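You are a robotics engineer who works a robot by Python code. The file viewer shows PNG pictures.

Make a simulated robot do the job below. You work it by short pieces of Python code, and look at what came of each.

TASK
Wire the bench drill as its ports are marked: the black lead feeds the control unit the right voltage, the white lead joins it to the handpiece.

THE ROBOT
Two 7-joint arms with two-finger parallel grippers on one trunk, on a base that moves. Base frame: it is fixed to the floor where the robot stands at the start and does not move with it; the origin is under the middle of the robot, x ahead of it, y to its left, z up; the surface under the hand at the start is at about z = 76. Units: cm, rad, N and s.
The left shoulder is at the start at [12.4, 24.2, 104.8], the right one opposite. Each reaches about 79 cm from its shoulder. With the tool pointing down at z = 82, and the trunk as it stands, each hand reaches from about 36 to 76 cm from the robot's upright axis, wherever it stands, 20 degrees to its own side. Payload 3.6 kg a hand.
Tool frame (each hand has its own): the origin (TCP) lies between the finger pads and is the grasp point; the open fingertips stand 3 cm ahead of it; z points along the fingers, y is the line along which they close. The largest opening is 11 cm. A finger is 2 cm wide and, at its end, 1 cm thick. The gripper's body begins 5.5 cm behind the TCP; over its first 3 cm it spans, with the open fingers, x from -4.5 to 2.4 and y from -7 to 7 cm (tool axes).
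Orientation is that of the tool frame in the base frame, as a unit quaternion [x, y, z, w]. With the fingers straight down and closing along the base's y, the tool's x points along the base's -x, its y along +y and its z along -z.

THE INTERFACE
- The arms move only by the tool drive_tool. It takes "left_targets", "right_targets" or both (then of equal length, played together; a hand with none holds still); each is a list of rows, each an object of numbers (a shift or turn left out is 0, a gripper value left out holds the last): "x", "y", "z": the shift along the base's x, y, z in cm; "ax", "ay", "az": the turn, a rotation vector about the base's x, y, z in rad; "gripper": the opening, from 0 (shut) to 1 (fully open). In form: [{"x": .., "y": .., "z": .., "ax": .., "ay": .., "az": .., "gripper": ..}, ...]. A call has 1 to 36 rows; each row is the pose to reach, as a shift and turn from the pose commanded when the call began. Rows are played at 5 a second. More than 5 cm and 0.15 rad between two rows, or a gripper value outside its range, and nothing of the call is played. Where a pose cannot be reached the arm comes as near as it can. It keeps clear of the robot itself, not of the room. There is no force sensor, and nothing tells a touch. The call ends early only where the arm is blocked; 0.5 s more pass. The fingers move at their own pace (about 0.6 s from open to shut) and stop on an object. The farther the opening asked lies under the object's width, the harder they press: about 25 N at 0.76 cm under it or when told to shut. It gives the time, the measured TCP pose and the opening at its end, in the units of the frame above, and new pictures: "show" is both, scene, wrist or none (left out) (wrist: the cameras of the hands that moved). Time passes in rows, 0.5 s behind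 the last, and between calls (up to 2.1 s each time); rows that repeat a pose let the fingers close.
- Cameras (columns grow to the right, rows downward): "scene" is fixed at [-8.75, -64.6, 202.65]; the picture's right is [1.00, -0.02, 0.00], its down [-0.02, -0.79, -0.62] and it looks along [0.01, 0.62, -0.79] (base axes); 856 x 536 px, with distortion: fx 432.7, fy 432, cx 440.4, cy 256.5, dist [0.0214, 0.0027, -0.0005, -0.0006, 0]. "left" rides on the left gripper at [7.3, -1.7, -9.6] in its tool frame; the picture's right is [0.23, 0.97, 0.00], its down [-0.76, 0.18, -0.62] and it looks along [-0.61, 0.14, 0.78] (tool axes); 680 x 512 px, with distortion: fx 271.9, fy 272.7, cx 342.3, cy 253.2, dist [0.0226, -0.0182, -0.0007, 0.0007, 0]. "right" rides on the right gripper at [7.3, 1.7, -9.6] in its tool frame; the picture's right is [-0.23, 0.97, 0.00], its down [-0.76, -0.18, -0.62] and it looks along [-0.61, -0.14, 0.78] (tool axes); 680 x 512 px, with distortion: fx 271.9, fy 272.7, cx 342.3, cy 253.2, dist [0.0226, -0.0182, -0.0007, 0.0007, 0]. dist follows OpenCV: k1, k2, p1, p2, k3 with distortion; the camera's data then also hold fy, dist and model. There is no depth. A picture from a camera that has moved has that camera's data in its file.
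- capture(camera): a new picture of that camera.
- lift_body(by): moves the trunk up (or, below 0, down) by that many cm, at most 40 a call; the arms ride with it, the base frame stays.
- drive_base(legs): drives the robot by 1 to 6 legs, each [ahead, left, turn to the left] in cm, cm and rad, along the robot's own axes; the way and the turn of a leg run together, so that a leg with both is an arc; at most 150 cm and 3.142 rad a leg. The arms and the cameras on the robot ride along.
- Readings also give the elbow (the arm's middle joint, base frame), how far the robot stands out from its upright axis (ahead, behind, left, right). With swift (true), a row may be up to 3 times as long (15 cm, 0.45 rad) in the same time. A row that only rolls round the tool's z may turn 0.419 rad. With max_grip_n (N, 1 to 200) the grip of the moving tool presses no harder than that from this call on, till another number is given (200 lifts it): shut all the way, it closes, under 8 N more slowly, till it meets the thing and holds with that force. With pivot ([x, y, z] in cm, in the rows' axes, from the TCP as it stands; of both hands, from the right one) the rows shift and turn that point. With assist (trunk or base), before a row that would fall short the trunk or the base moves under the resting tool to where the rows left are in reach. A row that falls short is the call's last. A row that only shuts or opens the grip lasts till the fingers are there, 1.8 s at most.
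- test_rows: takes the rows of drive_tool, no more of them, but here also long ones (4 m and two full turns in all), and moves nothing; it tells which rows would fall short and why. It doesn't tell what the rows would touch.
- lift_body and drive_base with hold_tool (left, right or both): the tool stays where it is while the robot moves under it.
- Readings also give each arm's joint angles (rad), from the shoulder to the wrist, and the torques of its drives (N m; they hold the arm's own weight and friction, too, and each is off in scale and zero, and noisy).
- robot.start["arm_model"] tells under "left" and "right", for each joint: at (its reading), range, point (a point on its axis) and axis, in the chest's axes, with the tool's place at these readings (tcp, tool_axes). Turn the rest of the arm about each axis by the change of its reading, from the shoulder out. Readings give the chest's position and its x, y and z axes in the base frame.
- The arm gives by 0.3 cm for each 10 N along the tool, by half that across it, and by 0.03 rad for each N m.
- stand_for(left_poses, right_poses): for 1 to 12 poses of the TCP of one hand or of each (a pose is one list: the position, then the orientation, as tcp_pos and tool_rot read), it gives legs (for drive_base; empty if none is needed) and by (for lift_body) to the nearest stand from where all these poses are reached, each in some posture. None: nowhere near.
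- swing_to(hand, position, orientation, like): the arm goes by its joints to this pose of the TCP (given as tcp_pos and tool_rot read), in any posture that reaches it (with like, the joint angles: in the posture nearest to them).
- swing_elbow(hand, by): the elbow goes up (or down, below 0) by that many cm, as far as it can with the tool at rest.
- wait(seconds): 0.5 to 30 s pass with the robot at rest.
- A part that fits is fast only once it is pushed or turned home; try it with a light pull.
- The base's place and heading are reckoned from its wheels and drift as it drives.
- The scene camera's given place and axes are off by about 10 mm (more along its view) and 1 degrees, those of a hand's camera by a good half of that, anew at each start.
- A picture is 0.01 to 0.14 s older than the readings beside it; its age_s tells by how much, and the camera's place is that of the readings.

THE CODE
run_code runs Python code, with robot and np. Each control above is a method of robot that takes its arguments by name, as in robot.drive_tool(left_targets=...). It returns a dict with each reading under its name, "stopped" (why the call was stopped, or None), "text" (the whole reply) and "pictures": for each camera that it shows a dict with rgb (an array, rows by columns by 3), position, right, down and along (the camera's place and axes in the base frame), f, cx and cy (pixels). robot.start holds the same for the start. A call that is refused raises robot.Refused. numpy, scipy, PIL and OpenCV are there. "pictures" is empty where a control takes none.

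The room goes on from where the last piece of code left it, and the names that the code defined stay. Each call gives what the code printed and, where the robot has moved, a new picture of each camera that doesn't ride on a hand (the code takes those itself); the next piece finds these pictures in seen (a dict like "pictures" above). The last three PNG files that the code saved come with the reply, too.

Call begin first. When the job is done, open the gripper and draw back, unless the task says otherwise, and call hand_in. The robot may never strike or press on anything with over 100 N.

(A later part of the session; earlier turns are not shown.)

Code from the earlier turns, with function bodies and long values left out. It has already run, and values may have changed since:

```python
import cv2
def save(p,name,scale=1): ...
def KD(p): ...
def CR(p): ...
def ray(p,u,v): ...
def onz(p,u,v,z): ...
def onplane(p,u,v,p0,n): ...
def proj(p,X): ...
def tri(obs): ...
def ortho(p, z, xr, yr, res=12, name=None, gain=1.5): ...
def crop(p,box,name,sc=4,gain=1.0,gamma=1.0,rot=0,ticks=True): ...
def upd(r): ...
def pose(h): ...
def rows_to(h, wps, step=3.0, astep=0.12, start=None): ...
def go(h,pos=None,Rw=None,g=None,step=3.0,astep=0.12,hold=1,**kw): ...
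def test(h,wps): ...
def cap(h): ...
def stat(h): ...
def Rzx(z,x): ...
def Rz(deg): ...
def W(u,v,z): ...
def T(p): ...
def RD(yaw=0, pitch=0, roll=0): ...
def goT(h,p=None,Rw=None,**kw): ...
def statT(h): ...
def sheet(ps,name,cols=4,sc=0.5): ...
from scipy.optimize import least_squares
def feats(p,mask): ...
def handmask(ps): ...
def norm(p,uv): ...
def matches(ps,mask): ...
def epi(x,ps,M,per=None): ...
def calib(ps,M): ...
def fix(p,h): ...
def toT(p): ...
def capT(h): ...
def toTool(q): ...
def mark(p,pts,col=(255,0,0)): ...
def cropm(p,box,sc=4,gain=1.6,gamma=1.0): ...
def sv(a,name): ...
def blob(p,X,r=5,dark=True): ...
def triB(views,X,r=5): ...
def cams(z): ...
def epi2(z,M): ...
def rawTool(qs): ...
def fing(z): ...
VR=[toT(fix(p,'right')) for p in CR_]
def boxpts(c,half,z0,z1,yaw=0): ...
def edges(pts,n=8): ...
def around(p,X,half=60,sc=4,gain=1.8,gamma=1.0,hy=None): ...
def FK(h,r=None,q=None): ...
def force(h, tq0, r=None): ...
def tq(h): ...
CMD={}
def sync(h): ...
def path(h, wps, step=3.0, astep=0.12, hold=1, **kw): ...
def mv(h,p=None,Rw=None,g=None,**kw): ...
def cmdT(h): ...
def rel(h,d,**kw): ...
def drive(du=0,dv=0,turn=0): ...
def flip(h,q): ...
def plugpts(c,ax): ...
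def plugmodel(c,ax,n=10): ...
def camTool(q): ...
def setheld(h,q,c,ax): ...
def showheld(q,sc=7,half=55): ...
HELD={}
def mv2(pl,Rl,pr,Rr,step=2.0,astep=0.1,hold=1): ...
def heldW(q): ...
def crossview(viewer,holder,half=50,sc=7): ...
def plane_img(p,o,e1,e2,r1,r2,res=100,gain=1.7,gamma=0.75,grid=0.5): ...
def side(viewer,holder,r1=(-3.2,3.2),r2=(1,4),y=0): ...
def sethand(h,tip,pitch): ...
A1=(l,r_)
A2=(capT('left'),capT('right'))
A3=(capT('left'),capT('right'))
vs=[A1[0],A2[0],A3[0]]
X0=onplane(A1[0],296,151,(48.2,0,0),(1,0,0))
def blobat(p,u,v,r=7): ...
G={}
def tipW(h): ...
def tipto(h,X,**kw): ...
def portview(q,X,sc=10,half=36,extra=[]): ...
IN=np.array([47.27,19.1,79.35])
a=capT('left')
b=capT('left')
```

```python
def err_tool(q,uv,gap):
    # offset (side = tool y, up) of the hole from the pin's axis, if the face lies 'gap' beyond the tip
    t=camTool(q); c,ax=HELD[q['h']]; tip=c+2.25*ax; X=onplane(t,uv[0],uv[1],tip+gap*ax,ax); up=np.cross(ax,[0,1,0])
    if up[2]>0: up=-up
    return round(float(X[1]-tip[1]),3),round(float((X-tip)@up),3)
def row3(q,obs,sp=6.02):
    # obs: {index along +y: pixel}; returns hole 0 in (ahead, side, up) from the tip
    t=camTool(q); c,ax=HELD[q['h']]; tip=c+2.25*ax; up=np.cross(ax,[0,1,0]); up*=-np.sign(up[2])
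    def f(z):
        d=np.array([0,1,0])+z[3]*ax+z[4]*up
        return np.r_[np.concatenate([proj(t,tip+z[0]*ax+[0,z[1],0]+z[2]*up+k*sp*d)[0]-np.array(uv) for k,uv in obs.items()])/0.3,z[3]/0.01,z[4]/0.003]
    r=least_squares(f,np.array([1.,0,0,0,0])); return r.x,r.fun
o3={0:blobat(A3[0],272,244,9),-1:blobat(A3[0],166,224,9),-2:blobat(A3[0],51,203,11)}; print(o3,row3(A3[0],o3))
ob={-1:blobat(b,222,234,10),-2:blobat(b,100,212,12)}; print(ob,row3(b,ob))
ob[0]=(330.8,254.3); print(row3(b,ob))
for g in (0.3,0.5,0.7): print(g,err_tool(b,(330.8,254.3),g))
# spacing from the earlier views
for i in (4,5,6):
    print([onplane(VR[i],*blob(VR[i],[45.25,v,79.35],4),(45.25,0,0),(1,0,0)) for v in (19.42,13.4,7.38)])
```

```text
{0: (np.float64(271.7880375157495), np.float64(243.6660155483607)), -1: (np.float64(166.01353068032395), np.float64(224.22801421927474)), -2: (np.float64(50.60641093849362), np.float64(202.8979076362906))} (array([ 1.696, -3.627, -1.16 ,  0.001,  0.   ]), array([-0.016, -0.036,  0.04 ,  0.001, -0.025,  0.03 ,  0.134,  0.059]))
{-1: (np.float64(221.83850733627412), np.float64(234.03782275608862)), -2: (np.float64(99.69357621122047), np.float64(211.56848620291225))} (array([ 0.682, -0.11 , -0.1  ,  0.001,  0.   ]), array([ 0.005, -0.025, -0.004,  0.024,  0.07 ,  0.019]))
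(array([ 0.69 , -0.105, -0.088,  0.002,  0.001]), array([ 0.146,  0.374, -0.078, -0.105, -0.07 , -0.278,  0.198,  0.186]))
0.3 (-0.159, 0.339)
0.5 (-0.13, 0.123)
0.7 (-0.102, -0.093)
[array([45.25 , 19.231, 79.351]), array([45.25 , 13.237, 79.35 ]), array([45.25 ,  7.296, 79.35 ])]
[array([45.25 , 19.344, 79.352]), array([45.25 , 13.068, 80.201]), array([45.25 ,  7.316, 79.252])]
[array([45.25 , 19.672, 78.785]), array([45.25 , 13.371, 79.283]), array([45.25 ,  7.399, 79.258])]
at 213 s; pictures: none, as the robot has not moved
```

```python
def track(q,prev,r=11):
    return {k:blobat(q,*uv,r) for k,uv in prev.items()}
def predict(q,z,ks,sp=6.0):
    t=camTool(q); c,ax=HELD[q['h']]; tip=c+2.25*ax; up=np.cross(ax,[0,1,0]); up*=-np.sign(up[2])
    return {k:proj(t,tip+z[0]*ax+[0,z[1],0]+z[2]*up+k*sp*(np.array([0,1,0])+z[3]*ax))[0] for k in ks}
def stepins(h,d,ks,t0,hold=2):
    global ZZ
    rel(h,d,step=0.15,hold=hold); q=capT(h); g=ZZ.copy(); g[:3]-=np.array(d)*0.7
    ZZ,res=row3(q,track(q,predict(q,g,ks)),6.0)
    print('cmd',cmdT(h),'tcp',q['tcp'],'hole',ZZ[:4],'F',force(h,t0),'open',q['open']); return q
def tipview(q,sc=7,half=40):
    t=camTool(q); c,ax=HELD[q['h']]; return around(mark(t,[c+2.25*ax]),c+1.2*ax,half,sc,1.9,0.7)
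ZZ=np.array([0.65,-0.105,-0.05,0,0]); t0=tq('left'); V=[]
V.append(stepins('left',(0.15,-0.1,-0.05),(-1,-2),t0)); t0=tq('left')
V.append(stepins('left',(0.25,0,0),(-1,-2),t0))
sv(np.hstack([tipview(q) for q in V]),'a.png')
```

```text
cmd [44.486 18.892 81.877] tcp [44.448 18.968 81.78 ] hole [ 0.564 -0.019  0.018  0.001] F [-0.198  0.239  0.374] open 1.1
cmd [44.736 18.892 81.877] tcp [44.609 19.023 81.8  ] hole [ 0.375 -0.053 -0.014  0.001] F [ 0.003 -0.15  -0.039] open 1.1
at 215 s; pictures: scene, a.png
```

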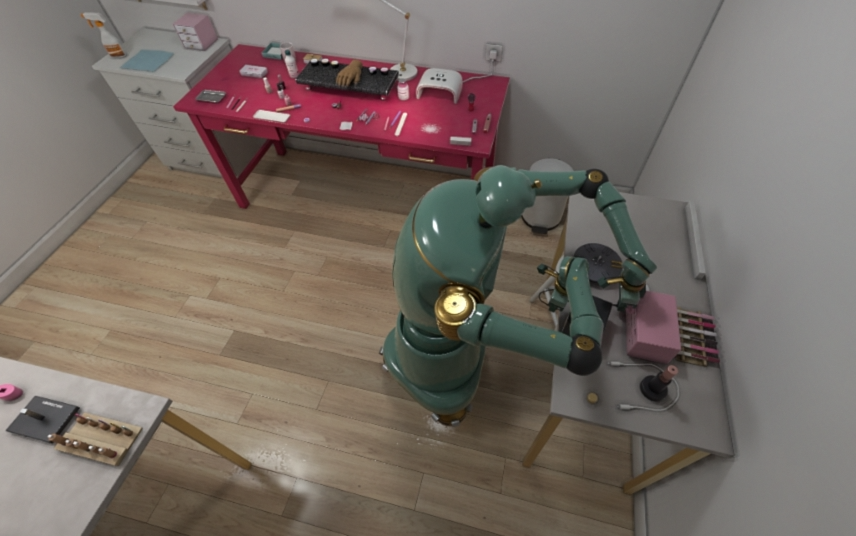

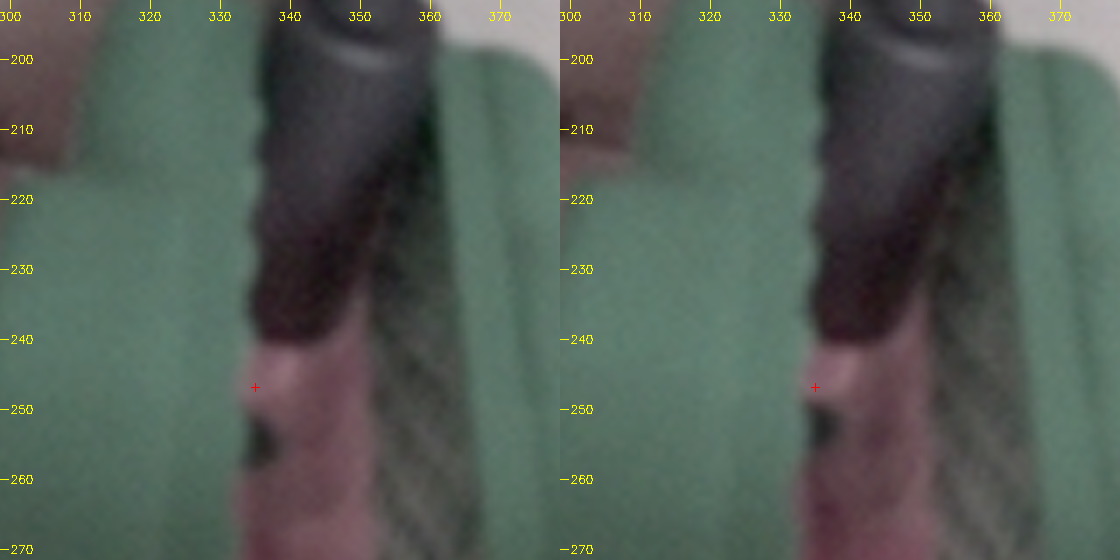

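```python
V=[]
for i in range(6):
    d=(0.2,float(np.clip(ZZ[1]*0.6,-.05,.05)) if ZZ[0]>0 else 0,0)
    V.append(stepins('left',d,(-1,-2),t0))
    if force('left',t0)[0]>4: break
sv(np.hstack([tipview(q,6,24*1+10) for q in V[-4:]]),'a.png')
```

```text
cmd [44.936 18.86  81.877] tcp [44.844 18.922 81.7  ] hole [ 0.134 -0.018  0.015  0.001] F [-0.105 -0.194  0.184] open 1.1
cmd [45.136 18.849 81.877] tcp [45.048 18.823 81.87 ] hole [-0.105 -0.028 -0.038  0.001] F [ 2.188 -2.731 -1.915] open 1.1
cmd [45.336 18.849 81.877] tcp [45.278 18.929 81.89 ] hole [-0.242 -0.026 -0.032  0.001] F [ 4.934 -3.426 -2.45 ] open 1.1
at 217 s; pictures: scene, a.png
```

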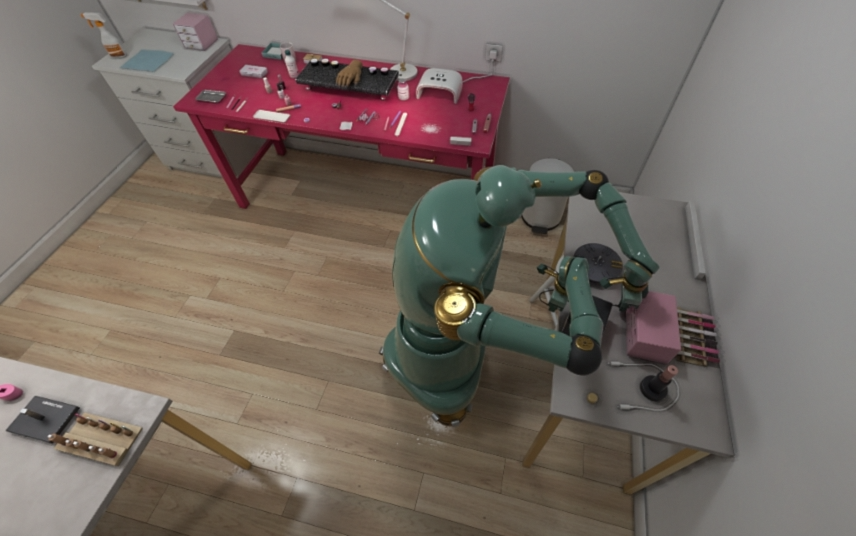

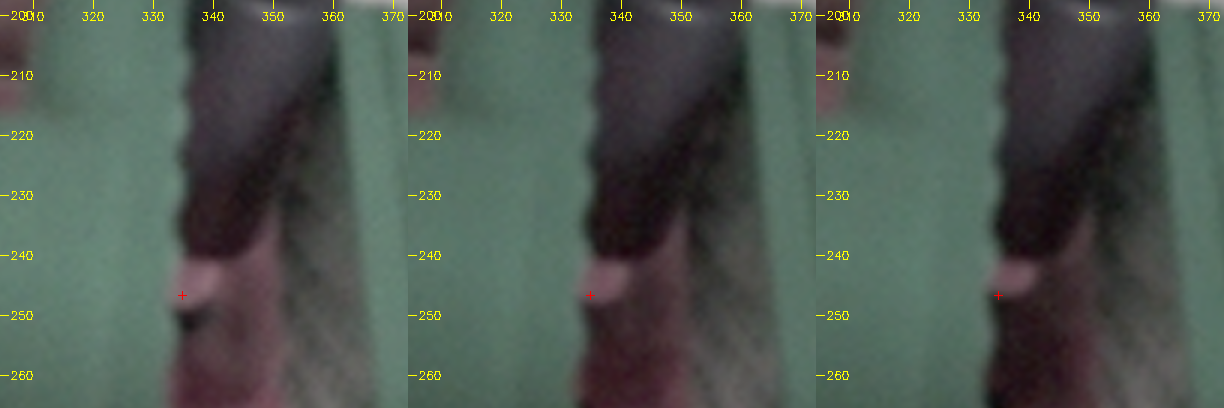

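```python
V=[]
V.append(stepins('left',(0.0,0.06,0.07),(-1,-2),t0))
for i in range(3):
    F_=force('left',t0)
    V.append(stepins('left',(0.15,float(np.clip(-F_[1]*0.01,-.05,.05)),float(np.clip(-F_[2]*0.015,-.05,.05))),(-1,-2),t0))
    if force('left',t0)[0]>7: break
sv(np.hstack([tipview(q,6,34) for q in V[-4:]]),'a.png')
```

```text
cmd [45.336 18.909 81.947] tcp [45.278 18.929 81.89 ] hole [-0.241 -0.026 -0.031  0.001] F [ 4.69  -3.076 -1.909] open 1.1
cmd [45.486 18.94  81.975] tcp [45.225 18.934 81.86 ] hole [-0.329 -0.03  -0.04   0.001] F [ 5.454 -2.235 -1.774] open 1.1
cmd [45.636 18.962 82.002] tcp [45.263 18.945 81.87 ] hole [-0.343 -0.036 -0.062  0.001] F [ 5.854 -0.546 -0.979] open 1.1
cmd [45.786 18.968 82.017] tcp [45.416 19.029 81.9  ] hole [-0.402 -0.027 -0.039  0.009] F [ 6.306 -2.041  0.272] open 1.1
at 221 s; pictures: scene, a.png
```

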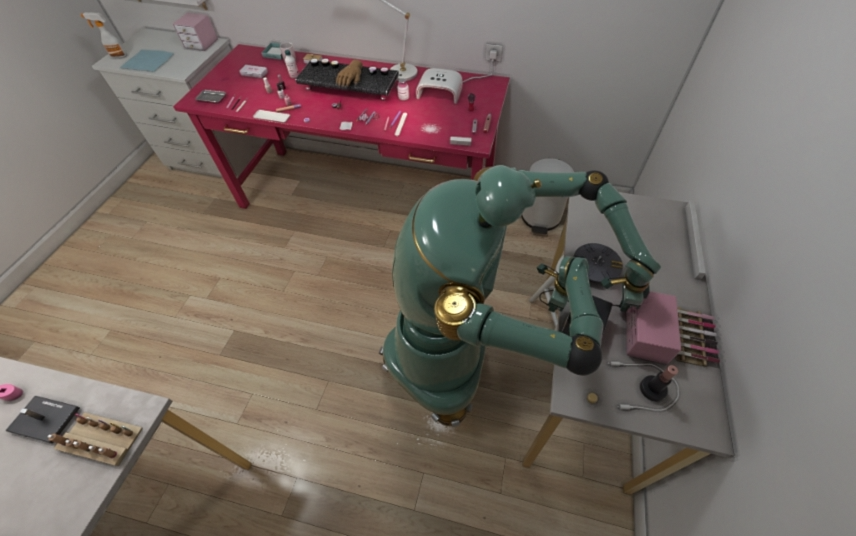

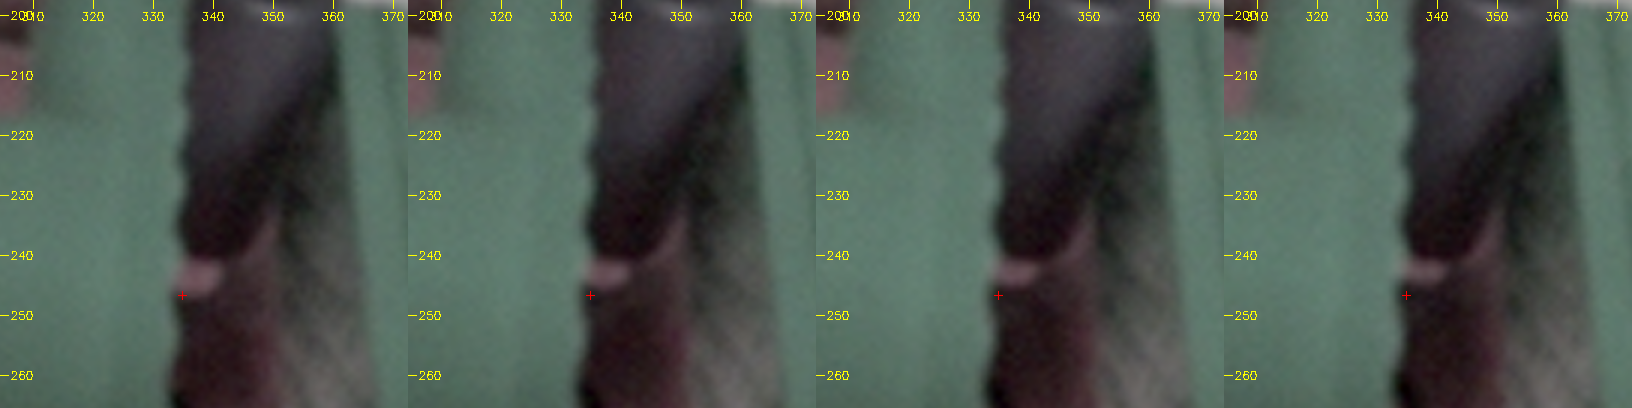

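```python
tL0=t0.copy(); rel('left',(-0.25,0,0),step=0.15); print(force('left',tL0))
ZL=ZZ.copy()
S30=np.array([28.04,9.4,79.15]); nS=Rz(-13.5).apply([1,0,0]); sS=Rz(-13.5).apply([0,1,0])
tipto('right',S30-1.6*nS+1.2*sS+[0,0,0.3],step=0.6,hold=2); B1=capT('right')
tipto('right',S30-1.2*nS+0.5*sS+[0,0,0.0],step=0.6,hold=2); B2=capT('right')
sv(np.vstack([cropm(mark(x,[S30,S30+6.2*sS],(0,255,0)),(240,220,540,340),4.5,2.2,0.7) for x in (B1,B2)]),'a.png')
sv(cropm(B2,(0,0,680,380),1.6,1.7),'b.png')
```

```text
[ 2.704 -1.057  0.539]
tip [26.918 10.767 79.497] [ 0.973 -0.231  0.028]
tip [26.889 10.198 79.127] [ 0.973 -0.231  0.028]
at 224 s; pictures: scene, a.png, b.png
```

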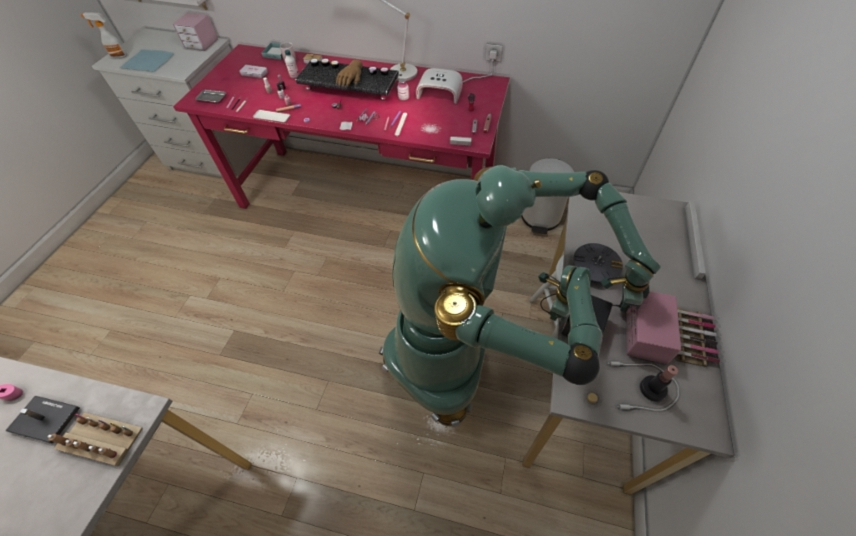

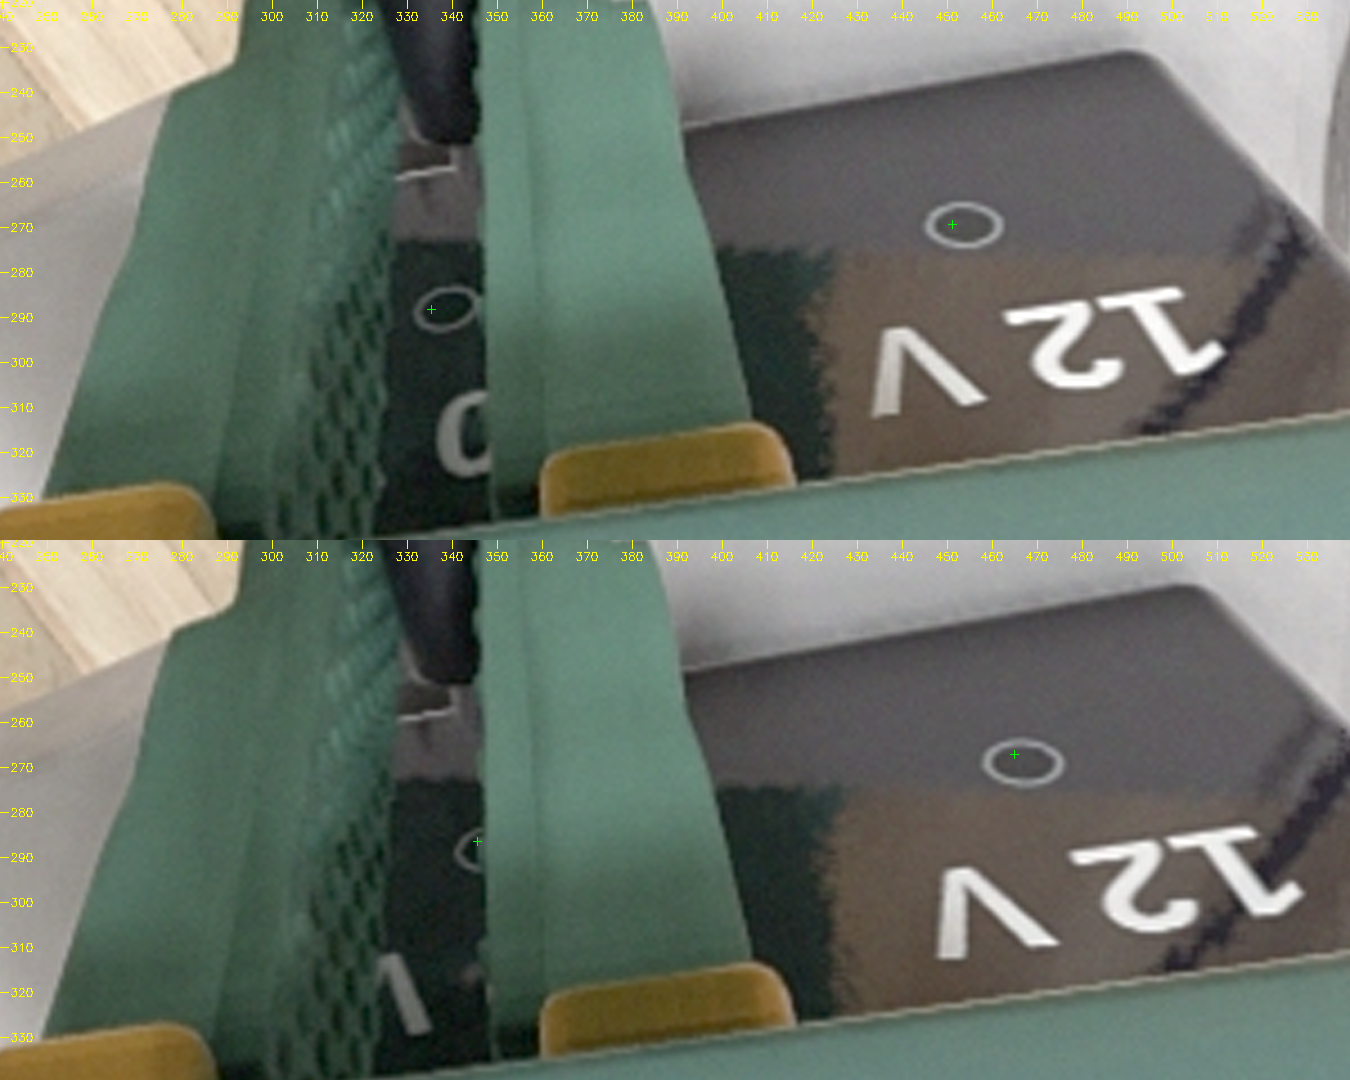

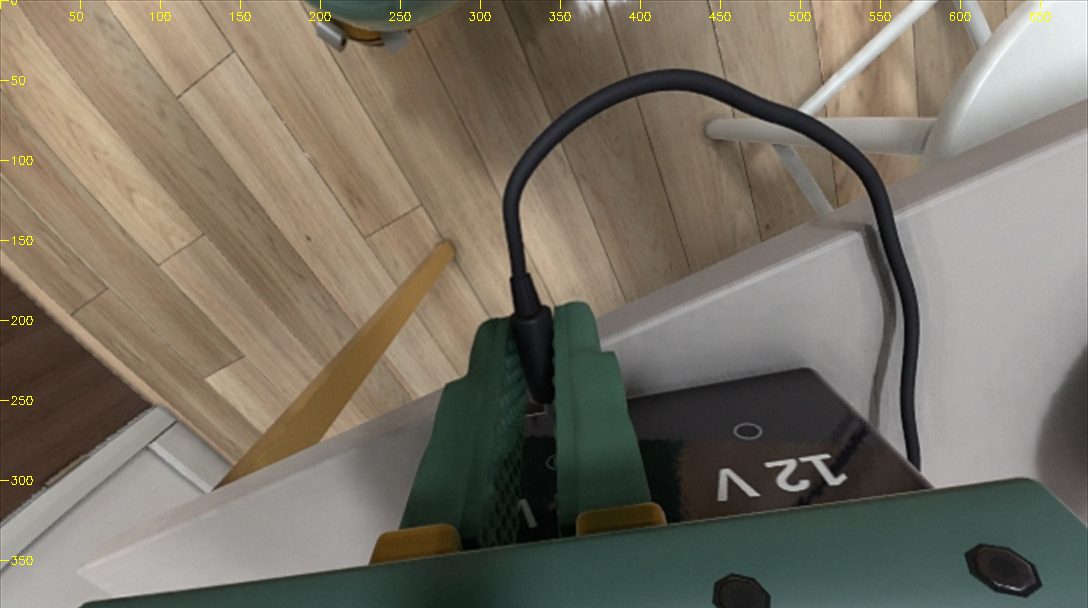

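```python
def ringat(p,u,v,ru=13,rv=9):
    g=p['rgb'].astype(np.float32).mean(2)
    for it in range(3):
        u0,v0=int(round(u)),int(round(v)); a=cv2.GaussianBlur(g,(0,0),0.5)[v0-rv:v0+rv+1,u0-ru:u0+ru+1]
        a=cv2.morphologyEx(a,cv2.MORPH_TOPHAT,np.ones((5,5),np.uint8)); m=a>0.4*a.max()
        yy,xx=np.mgrid[v0-rv:v0+rv+1,u0-ru:u0+ru+1]
        (u,v),_,_=cv2.fitEllipse(np.c_[xx[m],yy[m]].astype(np.float32))
    return u,v
print(ringat(B1,453.8,269.4),ringat(B2,467,269),ringat(B1,338.5,288,8,8))
o=[(A1[1],405.5,177),(A2[1],405.3,238.7),(A3[1],*ringat(A3[1],411.5,282.5,8,7)),(B1,*ringat(B1,453.8,269.4)),(B2,*ringat(B2,467,269))]
S12,e=tri(o); print(S12,e, onz(B1,338.5,288,S12[2]),onz(B1,453.8,269.4,S12[2]))
print('edge',onz(B1,395,247.2,76.05),onz(B1,485,231.2,76.05),onz(B1,329,259.3,76.05))
tipto('right',S30-0.8*nS+1.25*sS,step=0.4,hold=2); rel('right',0.15*nS,hold=2); t0=tq('right'); V=[]
for i in range(8):
    rel('right',0.15*nS,hold=2); q=capT('right'); V.append(q); F_=force('right',t0)
    uv=ringat(q,*proj(q,S12)[0]); print(tipW('right')[0],F_,uv)
    if F_@nS>2: break
sv(cropm(q,(240,220,540,340),4.5,2.2,0.7),'a.png')
```

```text
(453.7653503417969, 269.5542907714844) (466.9150085449219, 269.0249328613281) (341.87274169921875, 288.267333984375)
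[29.344 15.445 79.39 ] [0.03, 0.02, 0.1, 0.08, 0.07] [27.907  9.663 79.39 ] [29.33  15.524 79.39 ]
edge [28.983 13.014 76.05 ] [30.255 18.251 76.05 ] [27.997  8.829 76.05 ]
tip [27.722 10.824 79.057] [ 0.973 -0.231  0.028]
[27.943 10.812 79.157] [ 0.144 -0.237  0.126] (451.2920837402344, 256.30889892578125)
[27.979 10.833 79.107] [ 0.211 -0.589  0.738] (450.1885070800781, 253.81405639648438)
[28.237 10.614 79.107] [0.155 0.234 0.013] (450.3666076660156, 249.77484130859375)
[28.391 10.542 79.217] [ 0.164  0.184 -1.055] (449.6774597167969, 248.16360473632812)
[28.51  10.638 79.287] [ 0.074 -0.274  0.447] (452.0851135253906, 246.8253173828125)
[28.571 10.53  79.097] [1.077 0.141 0.487] (450.7402038574219, 244.67396545410156)
[28.585 10.528 79.095] [ 6.195  1.573 -1.828] (450.70953369140625, 244.4393768310547)
at 231 s; pictures: scene, a.png
```

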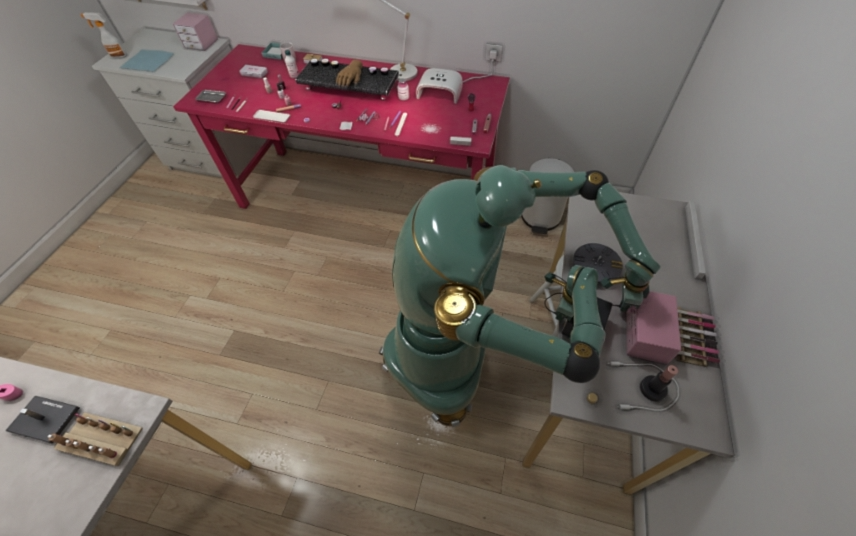

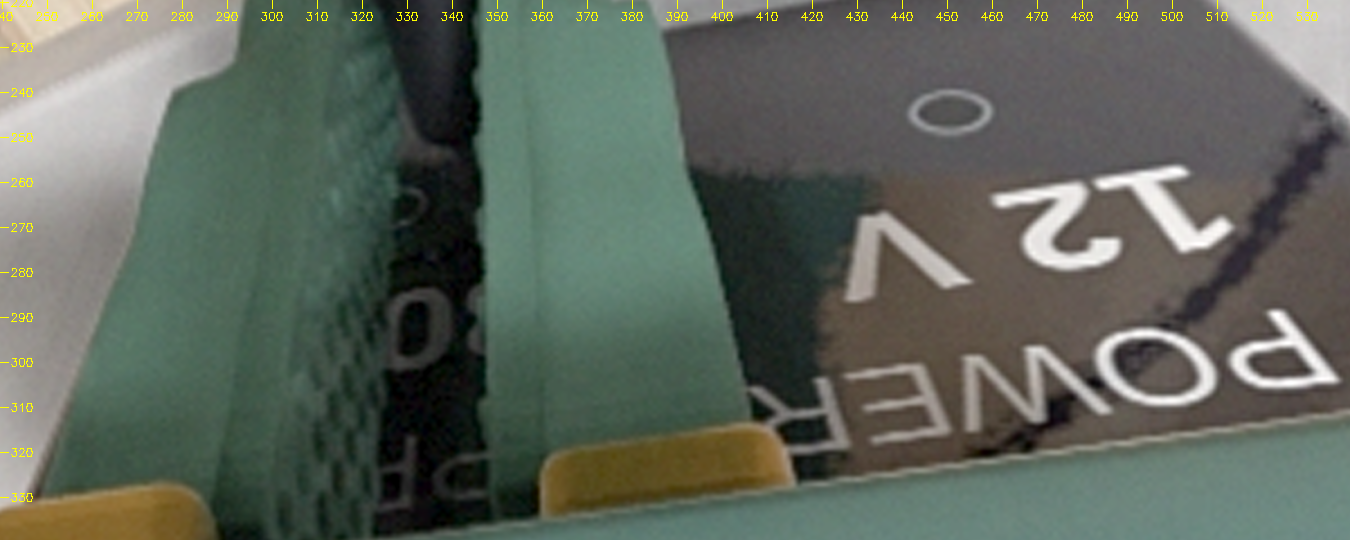

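```python
t=camTool(q); X=onplane(t,347.3,261.8,(-2.3,0,0),(1,0,0)); print(X)
sethand('right',(-2.3,X[2]),-6.5)
nT=q['R'].inv().apply(nS); tipT=HELD['right'][0]+2.25*HELD['right'][1]
P12=onplane(t,450.7,244.44,tipT,nT); P30=onplane(t,326.8,265.5,tipT,nT); print(P12-tipT,P30-tipT,np.linalg.norm(P12-P30))
SP=P12[1]-P30[1]; upT=q['R'].inv().apply([0,0,1])
def ringrel(q,guess,up=0):
    # (ahead, side) of the 30 V hole from the tip, if its height is 'up' above the tip
    t=camTool(q); uv=ringat(q,*proj(t,tipT+guess[0]*nT+[0,guess[1]+SP,0]+up*upT)[0]); X=onplane(t,*uv,tipT+up*upT,upT)-tipT
    return np.array([X@nT,X[1]-SP])
print(ringrel(q,(0,-1.0)))
cc=cmdT('right').copy()
rel('right',-0.7*nS,step=0.3); rel('right',-1.03*sS,step=0.3); rel('right',0.15*nS,hold=2); t0=tq('right')
q=capT('right'); RR=ringrel(q,(0.4,0)); print(RR,q['tcp'])
sv(cropm(q,(240,220,540,340),4.5,2.6,0.6),'a.png')
```

```text
[-2.3   -0.009  1.93 ]
[ 0.006  4.953 -0.08 ] [ 0.001 -1.065 -0.005] 6.018291554045268
[ 0.053 -1.041]
[ 0.49  -0.019] [25.774 10.23  81.35 ]
at 234 s; pictures: scene, a.png
```

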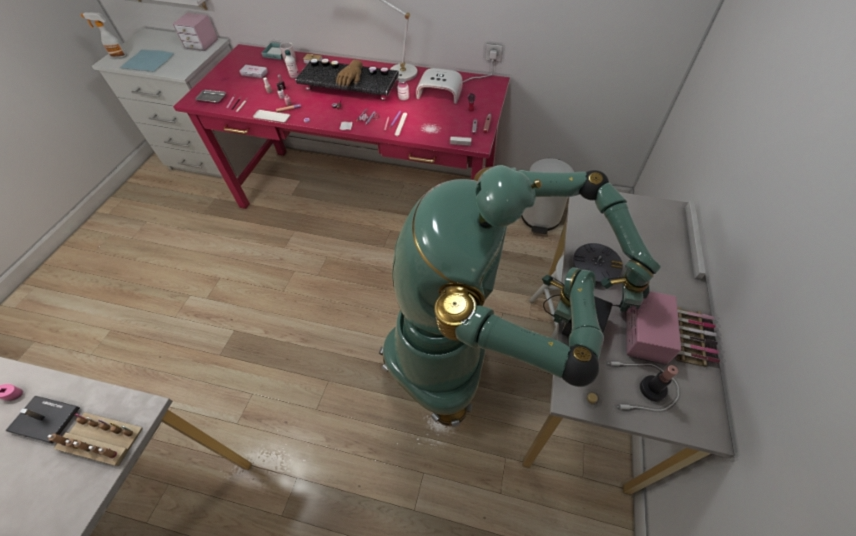

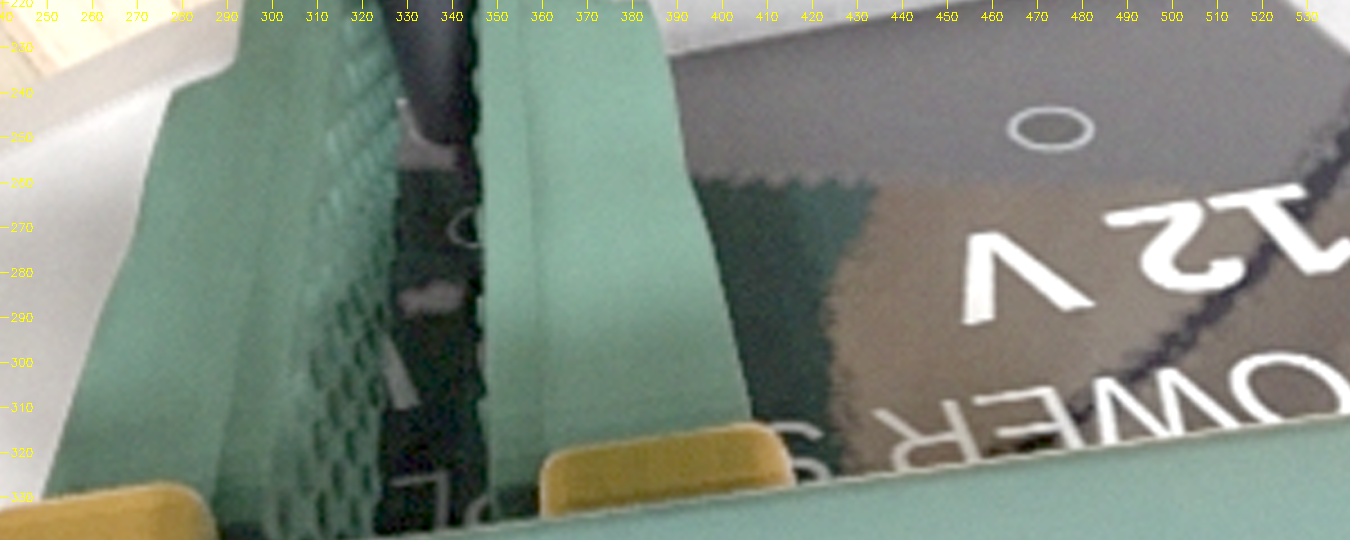

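```python
def face(q,gap,r1=(-1.5,7.5),r2=(-1.0,1.0),res=130): 
    return plane_img(camTool(q),tipT+gap*nT,[0,1,0],-upT,r1,r2,res,3.0,0.6)
sv(np.vstack([face(V[-1],0.0),face(q,0.45),face(B1,1.5)]),'a.png')
```

```text
at 234 s; pictures: a.png
```

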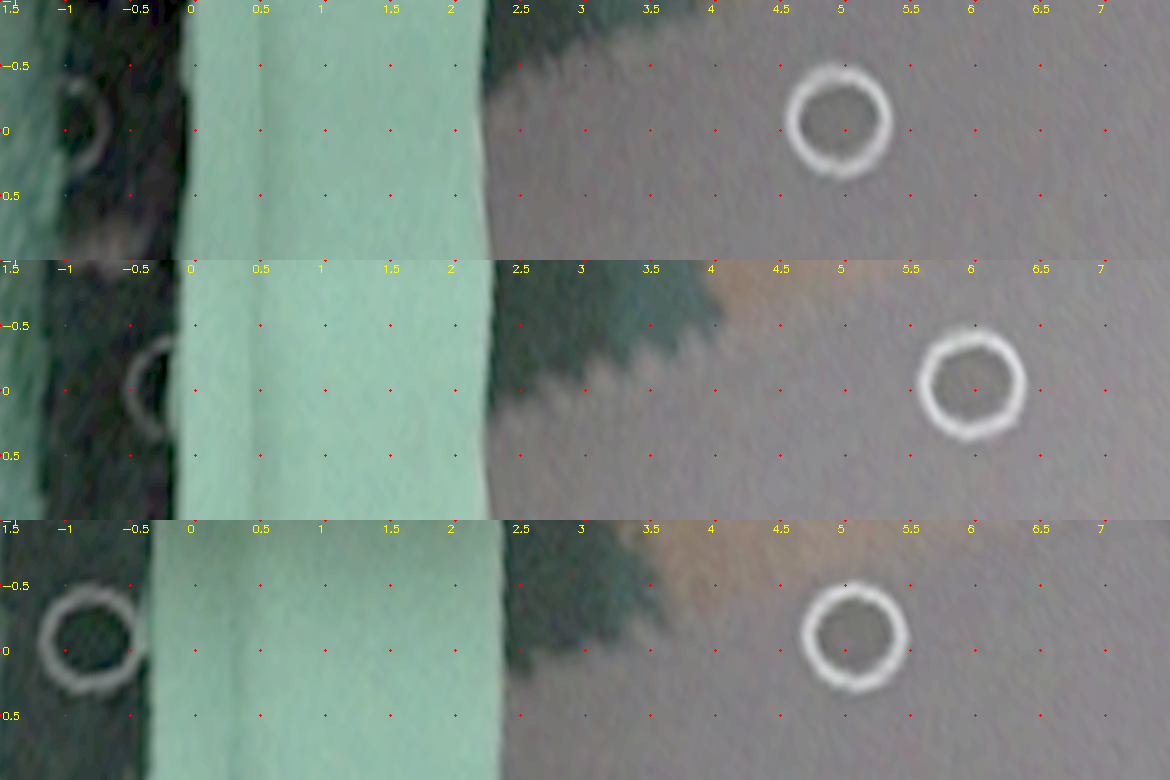

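```python
def stepS(da,ds=0,dz=0,hold=2):
    global RR
    rel('right',da*nS+ds*sS+[0,0,dz],step=0.15,hold=hold); q=capT('right'); RR=ringrel(q,(RR[0]-da*0.7,RR[1])); F_=force('right',t0); F_=np.array([F_@nS,F_@sS,F_[2]])
    print('tcp',np.array([q['tcp']@nS,q['tcp']@sS,q['tcp'][2]]),'hole',RR,'F',F_,'open',q['open']); return q,F_
q,F_=stepS(0.15,-0.06); t0=tq('right'); F_*=0; V=[]
for i in range(8):
    q,F_=stepS(0.15,float(np.clip(-F_[1]*0.012,-.05,.05)),float(np.clip(-F_[2]*0.02,-.06,.06))); V.append(q)
    if F_[0]>5.5: break
sv(np.hstack([tipview(q,6,34) for q in V[-4:]]),'a.png')
```

```text
tcp [22.935 15.926 81.34 ] hole [0.266 0.013] F [ 0.024 -0.22   1.372] open 1.13
tcp [22.943 15.828 81.37 ] hole [0.194 0.115] F [ 0.002  0.154 -0.437] open 1.13
tcp [23.086 15.941 81.37 ] hole [0.018 0.015] F [ 1.857  0.43  -1.716] open 1.13
tcp [23.127 15.929 81.38 ] hole [-0.017  0.018] F [ 4.493 -0.308 -2.431] open 1.13
tcp [23.321 15.888 81.57 ] hole [-0.301 -0.03 ] F [ 4.245 -0.499 -2.147] open 1.13
tcp [23.346 15.822 81.47 ] hole [-0.399 -0.03 ] F [ 6.168  0.326 -2.243] open 1.13
at 240 s; pictures: scene, a.png
```

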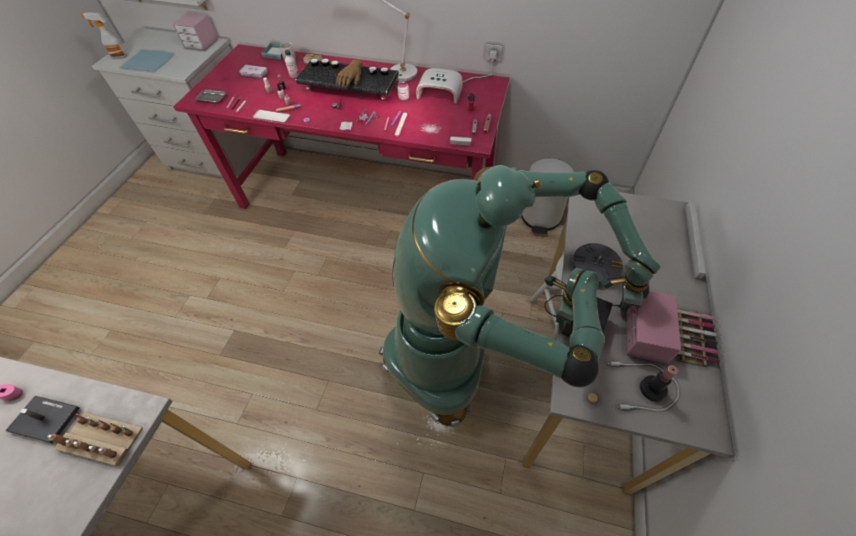

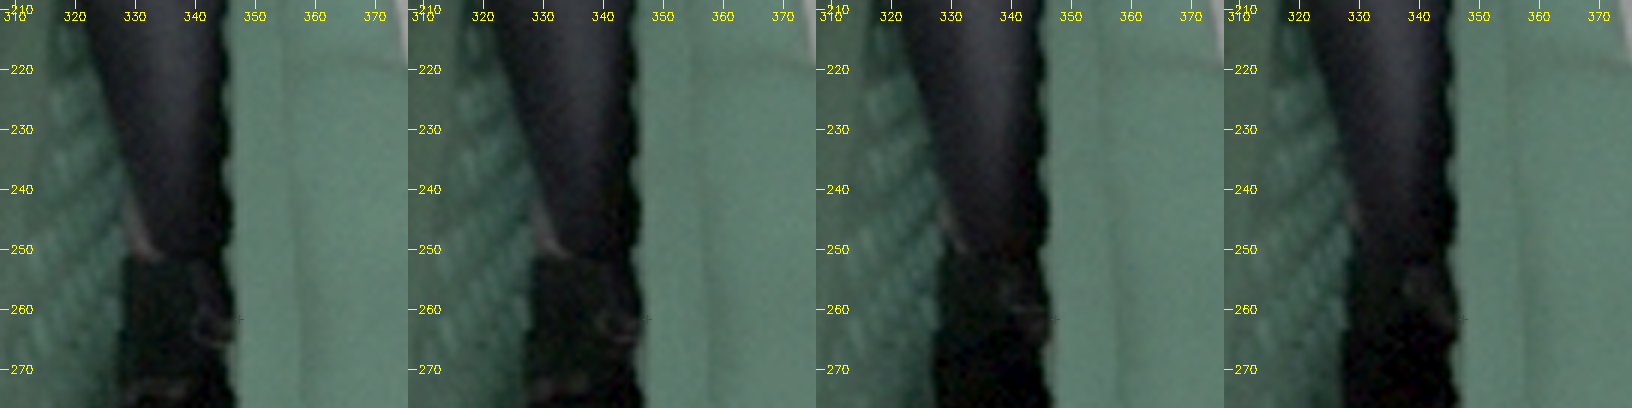

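```python
V=[]
for i in range(5):
    q,F_=stepS(0.15,float(np.clip(-F_[1]*0.012,-.05,.05)),float(np.clip(-F_[2]*0.015,-.04,.04))); V.append(q)
    if F_[0]>14: break
sv(np.hstack([tipview(q,6,34) for q in V[-4:]]),'a.png')
sv(cropm(q,(240,150,540,340),4,2.6,0.6),'b.png')
```

```text
tcp [23.584 15.806 81.51 ] hole [-0.479 -0.033] F [ 6.191 -0.533  0.291] open 1.13
tcp [23.629 15.808 81.51 ] hole [-0.516 -0.03 ] F [ 8.695  1.433 -2.226] open 1.13
tcp [23.652 15.683 81.51 ] hole [-0.58  -0.034] F [ 8.608  0.014 -2.162] open 1.13
tcp [23.844 15.709 81.44 ] hole [-0.688 -0.038] F [ 7.666  2.199 -0.158] open 1.13
tcp [24.146 15.762 81.62 ] hole [-0.769 -0.044] F [7.566 2.933 0.082] open 1.13
at 244 s; pictures: scene, a.png, b.png
```

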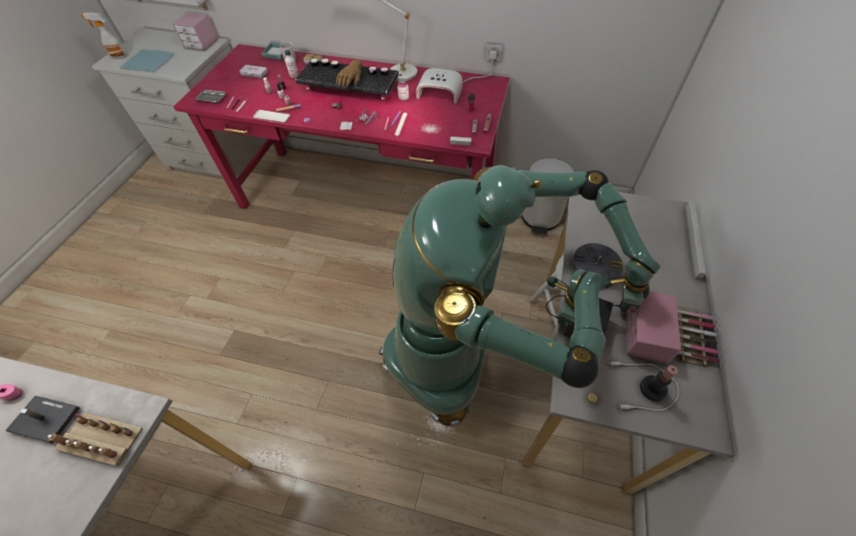

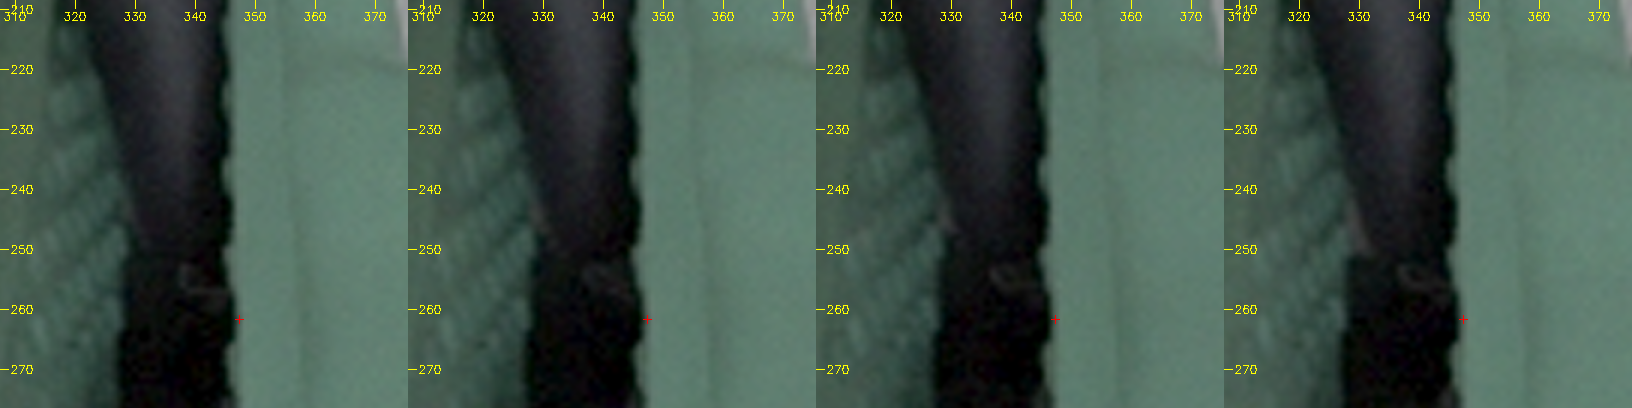

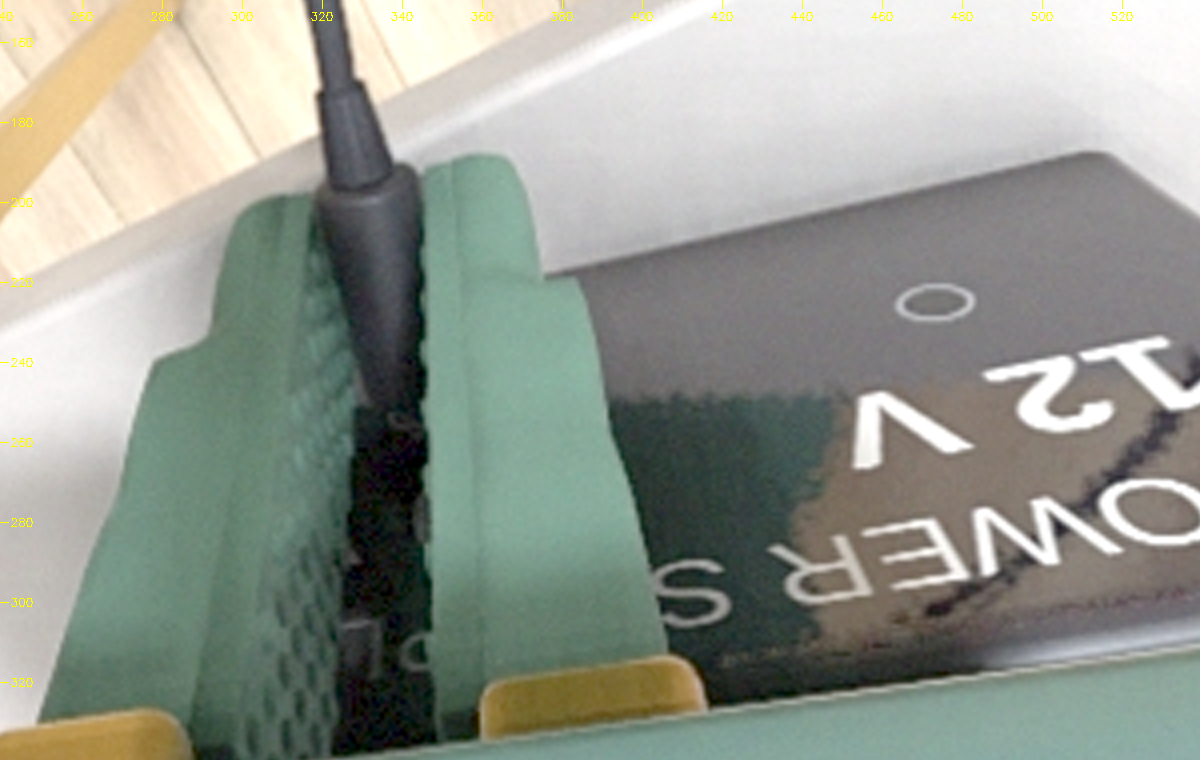

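```python
V=[]
for i in range(6):
    q,F_=stepS(-0.1,float(np.clip(-F_[1]*0.012,-.04,.04)),0); V.append(q)
    if F_[0]<-3.5: break
def dark(q,sc=8,half=24,g=5):
    t=camTool(q); c,ax=HELD[q['h']]; return around(t,c+1.6*ax,half,sc,g,0.6)
sv(np.hstack([dark(q) for q in V[-4:]]),'a.png')
```

```text
tcp [24.141 15.771 81.61 ] hole [-0.773 -0.048] F [ 4.991  4.97  -0.046] open 1.13
tcp [24.132 15.766 81.61 ] hole [-0.775 -0.051] F [ 2.837  4.283 -0.444] open 1.13
tcp [24.128 15.753 81.61 ] hole [-0.774 -0.053] F [2.128 1.167 0.82 ] open 1.13
tcp [24.115 15.757 81.6  ] hole [-0.781 -0.058] F [-3.104  0.914  1.045] open 1.13
tcp [24.115 15.757 81.6  ] hole [-0.781 -0.057] F [-3.186  0.948  0.88 ] open 1.13
tcp [23.91  15.631 81.53 ] hole [-0.644 -0.058] F [-3.656 -0.924  1.061] open 1.13
at 248 s; pictures: scene, a.png
```

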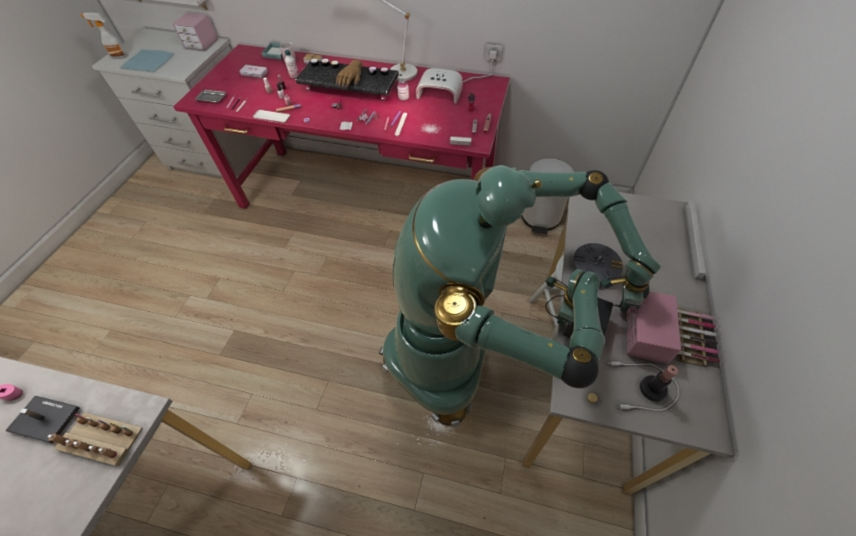

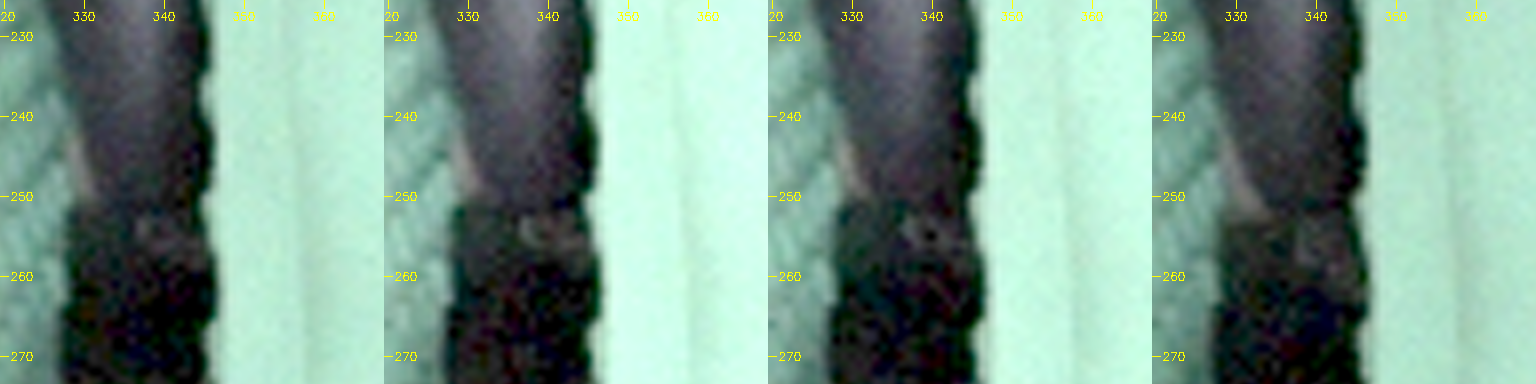

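```python
S30cmd=cmdT('right').copy(); S30R=CMD['right'][1]
rel('right',-1.6*nS,step=0.4)
wp=[((25,11,89.5),RD(-25,-5,0)),((32,4,90.5),RD(-25,-5,0)),((41,2,92),RD(-12,-6,0)),((53,7,92),RD(-10,-7,0)),((53,7,88),RD(-10,-7,0))]
print(test('right',[(W(*p),R_) for p,R_ in wp]))
mv('right',*wp[0],step=1.0); mv('right',*wp[1],step=1.0)
a=capT('right'); l=capT('left'); print(a['open'],l['open'])
sv(np.vstack([cropm(x,(0,0,680,380),1.6,1.7) for x in (l,a)]),'b.png'); sv(cropm(seen['scene'],(520,220,720,420),4),'a.png')
```

```text
right hand would fall short: row 5, 6 (row 5: joint 7 at its end (1 is at the shoulder); short by 3.0 cm and 0.017 rad; the last pose is in reach with the trunk moved by -5.0 cm; with assist the robot looks for a place from which the rows are in reach)
1.13 1.1
at 254 s; pictures: scene, b.png, a.png
```

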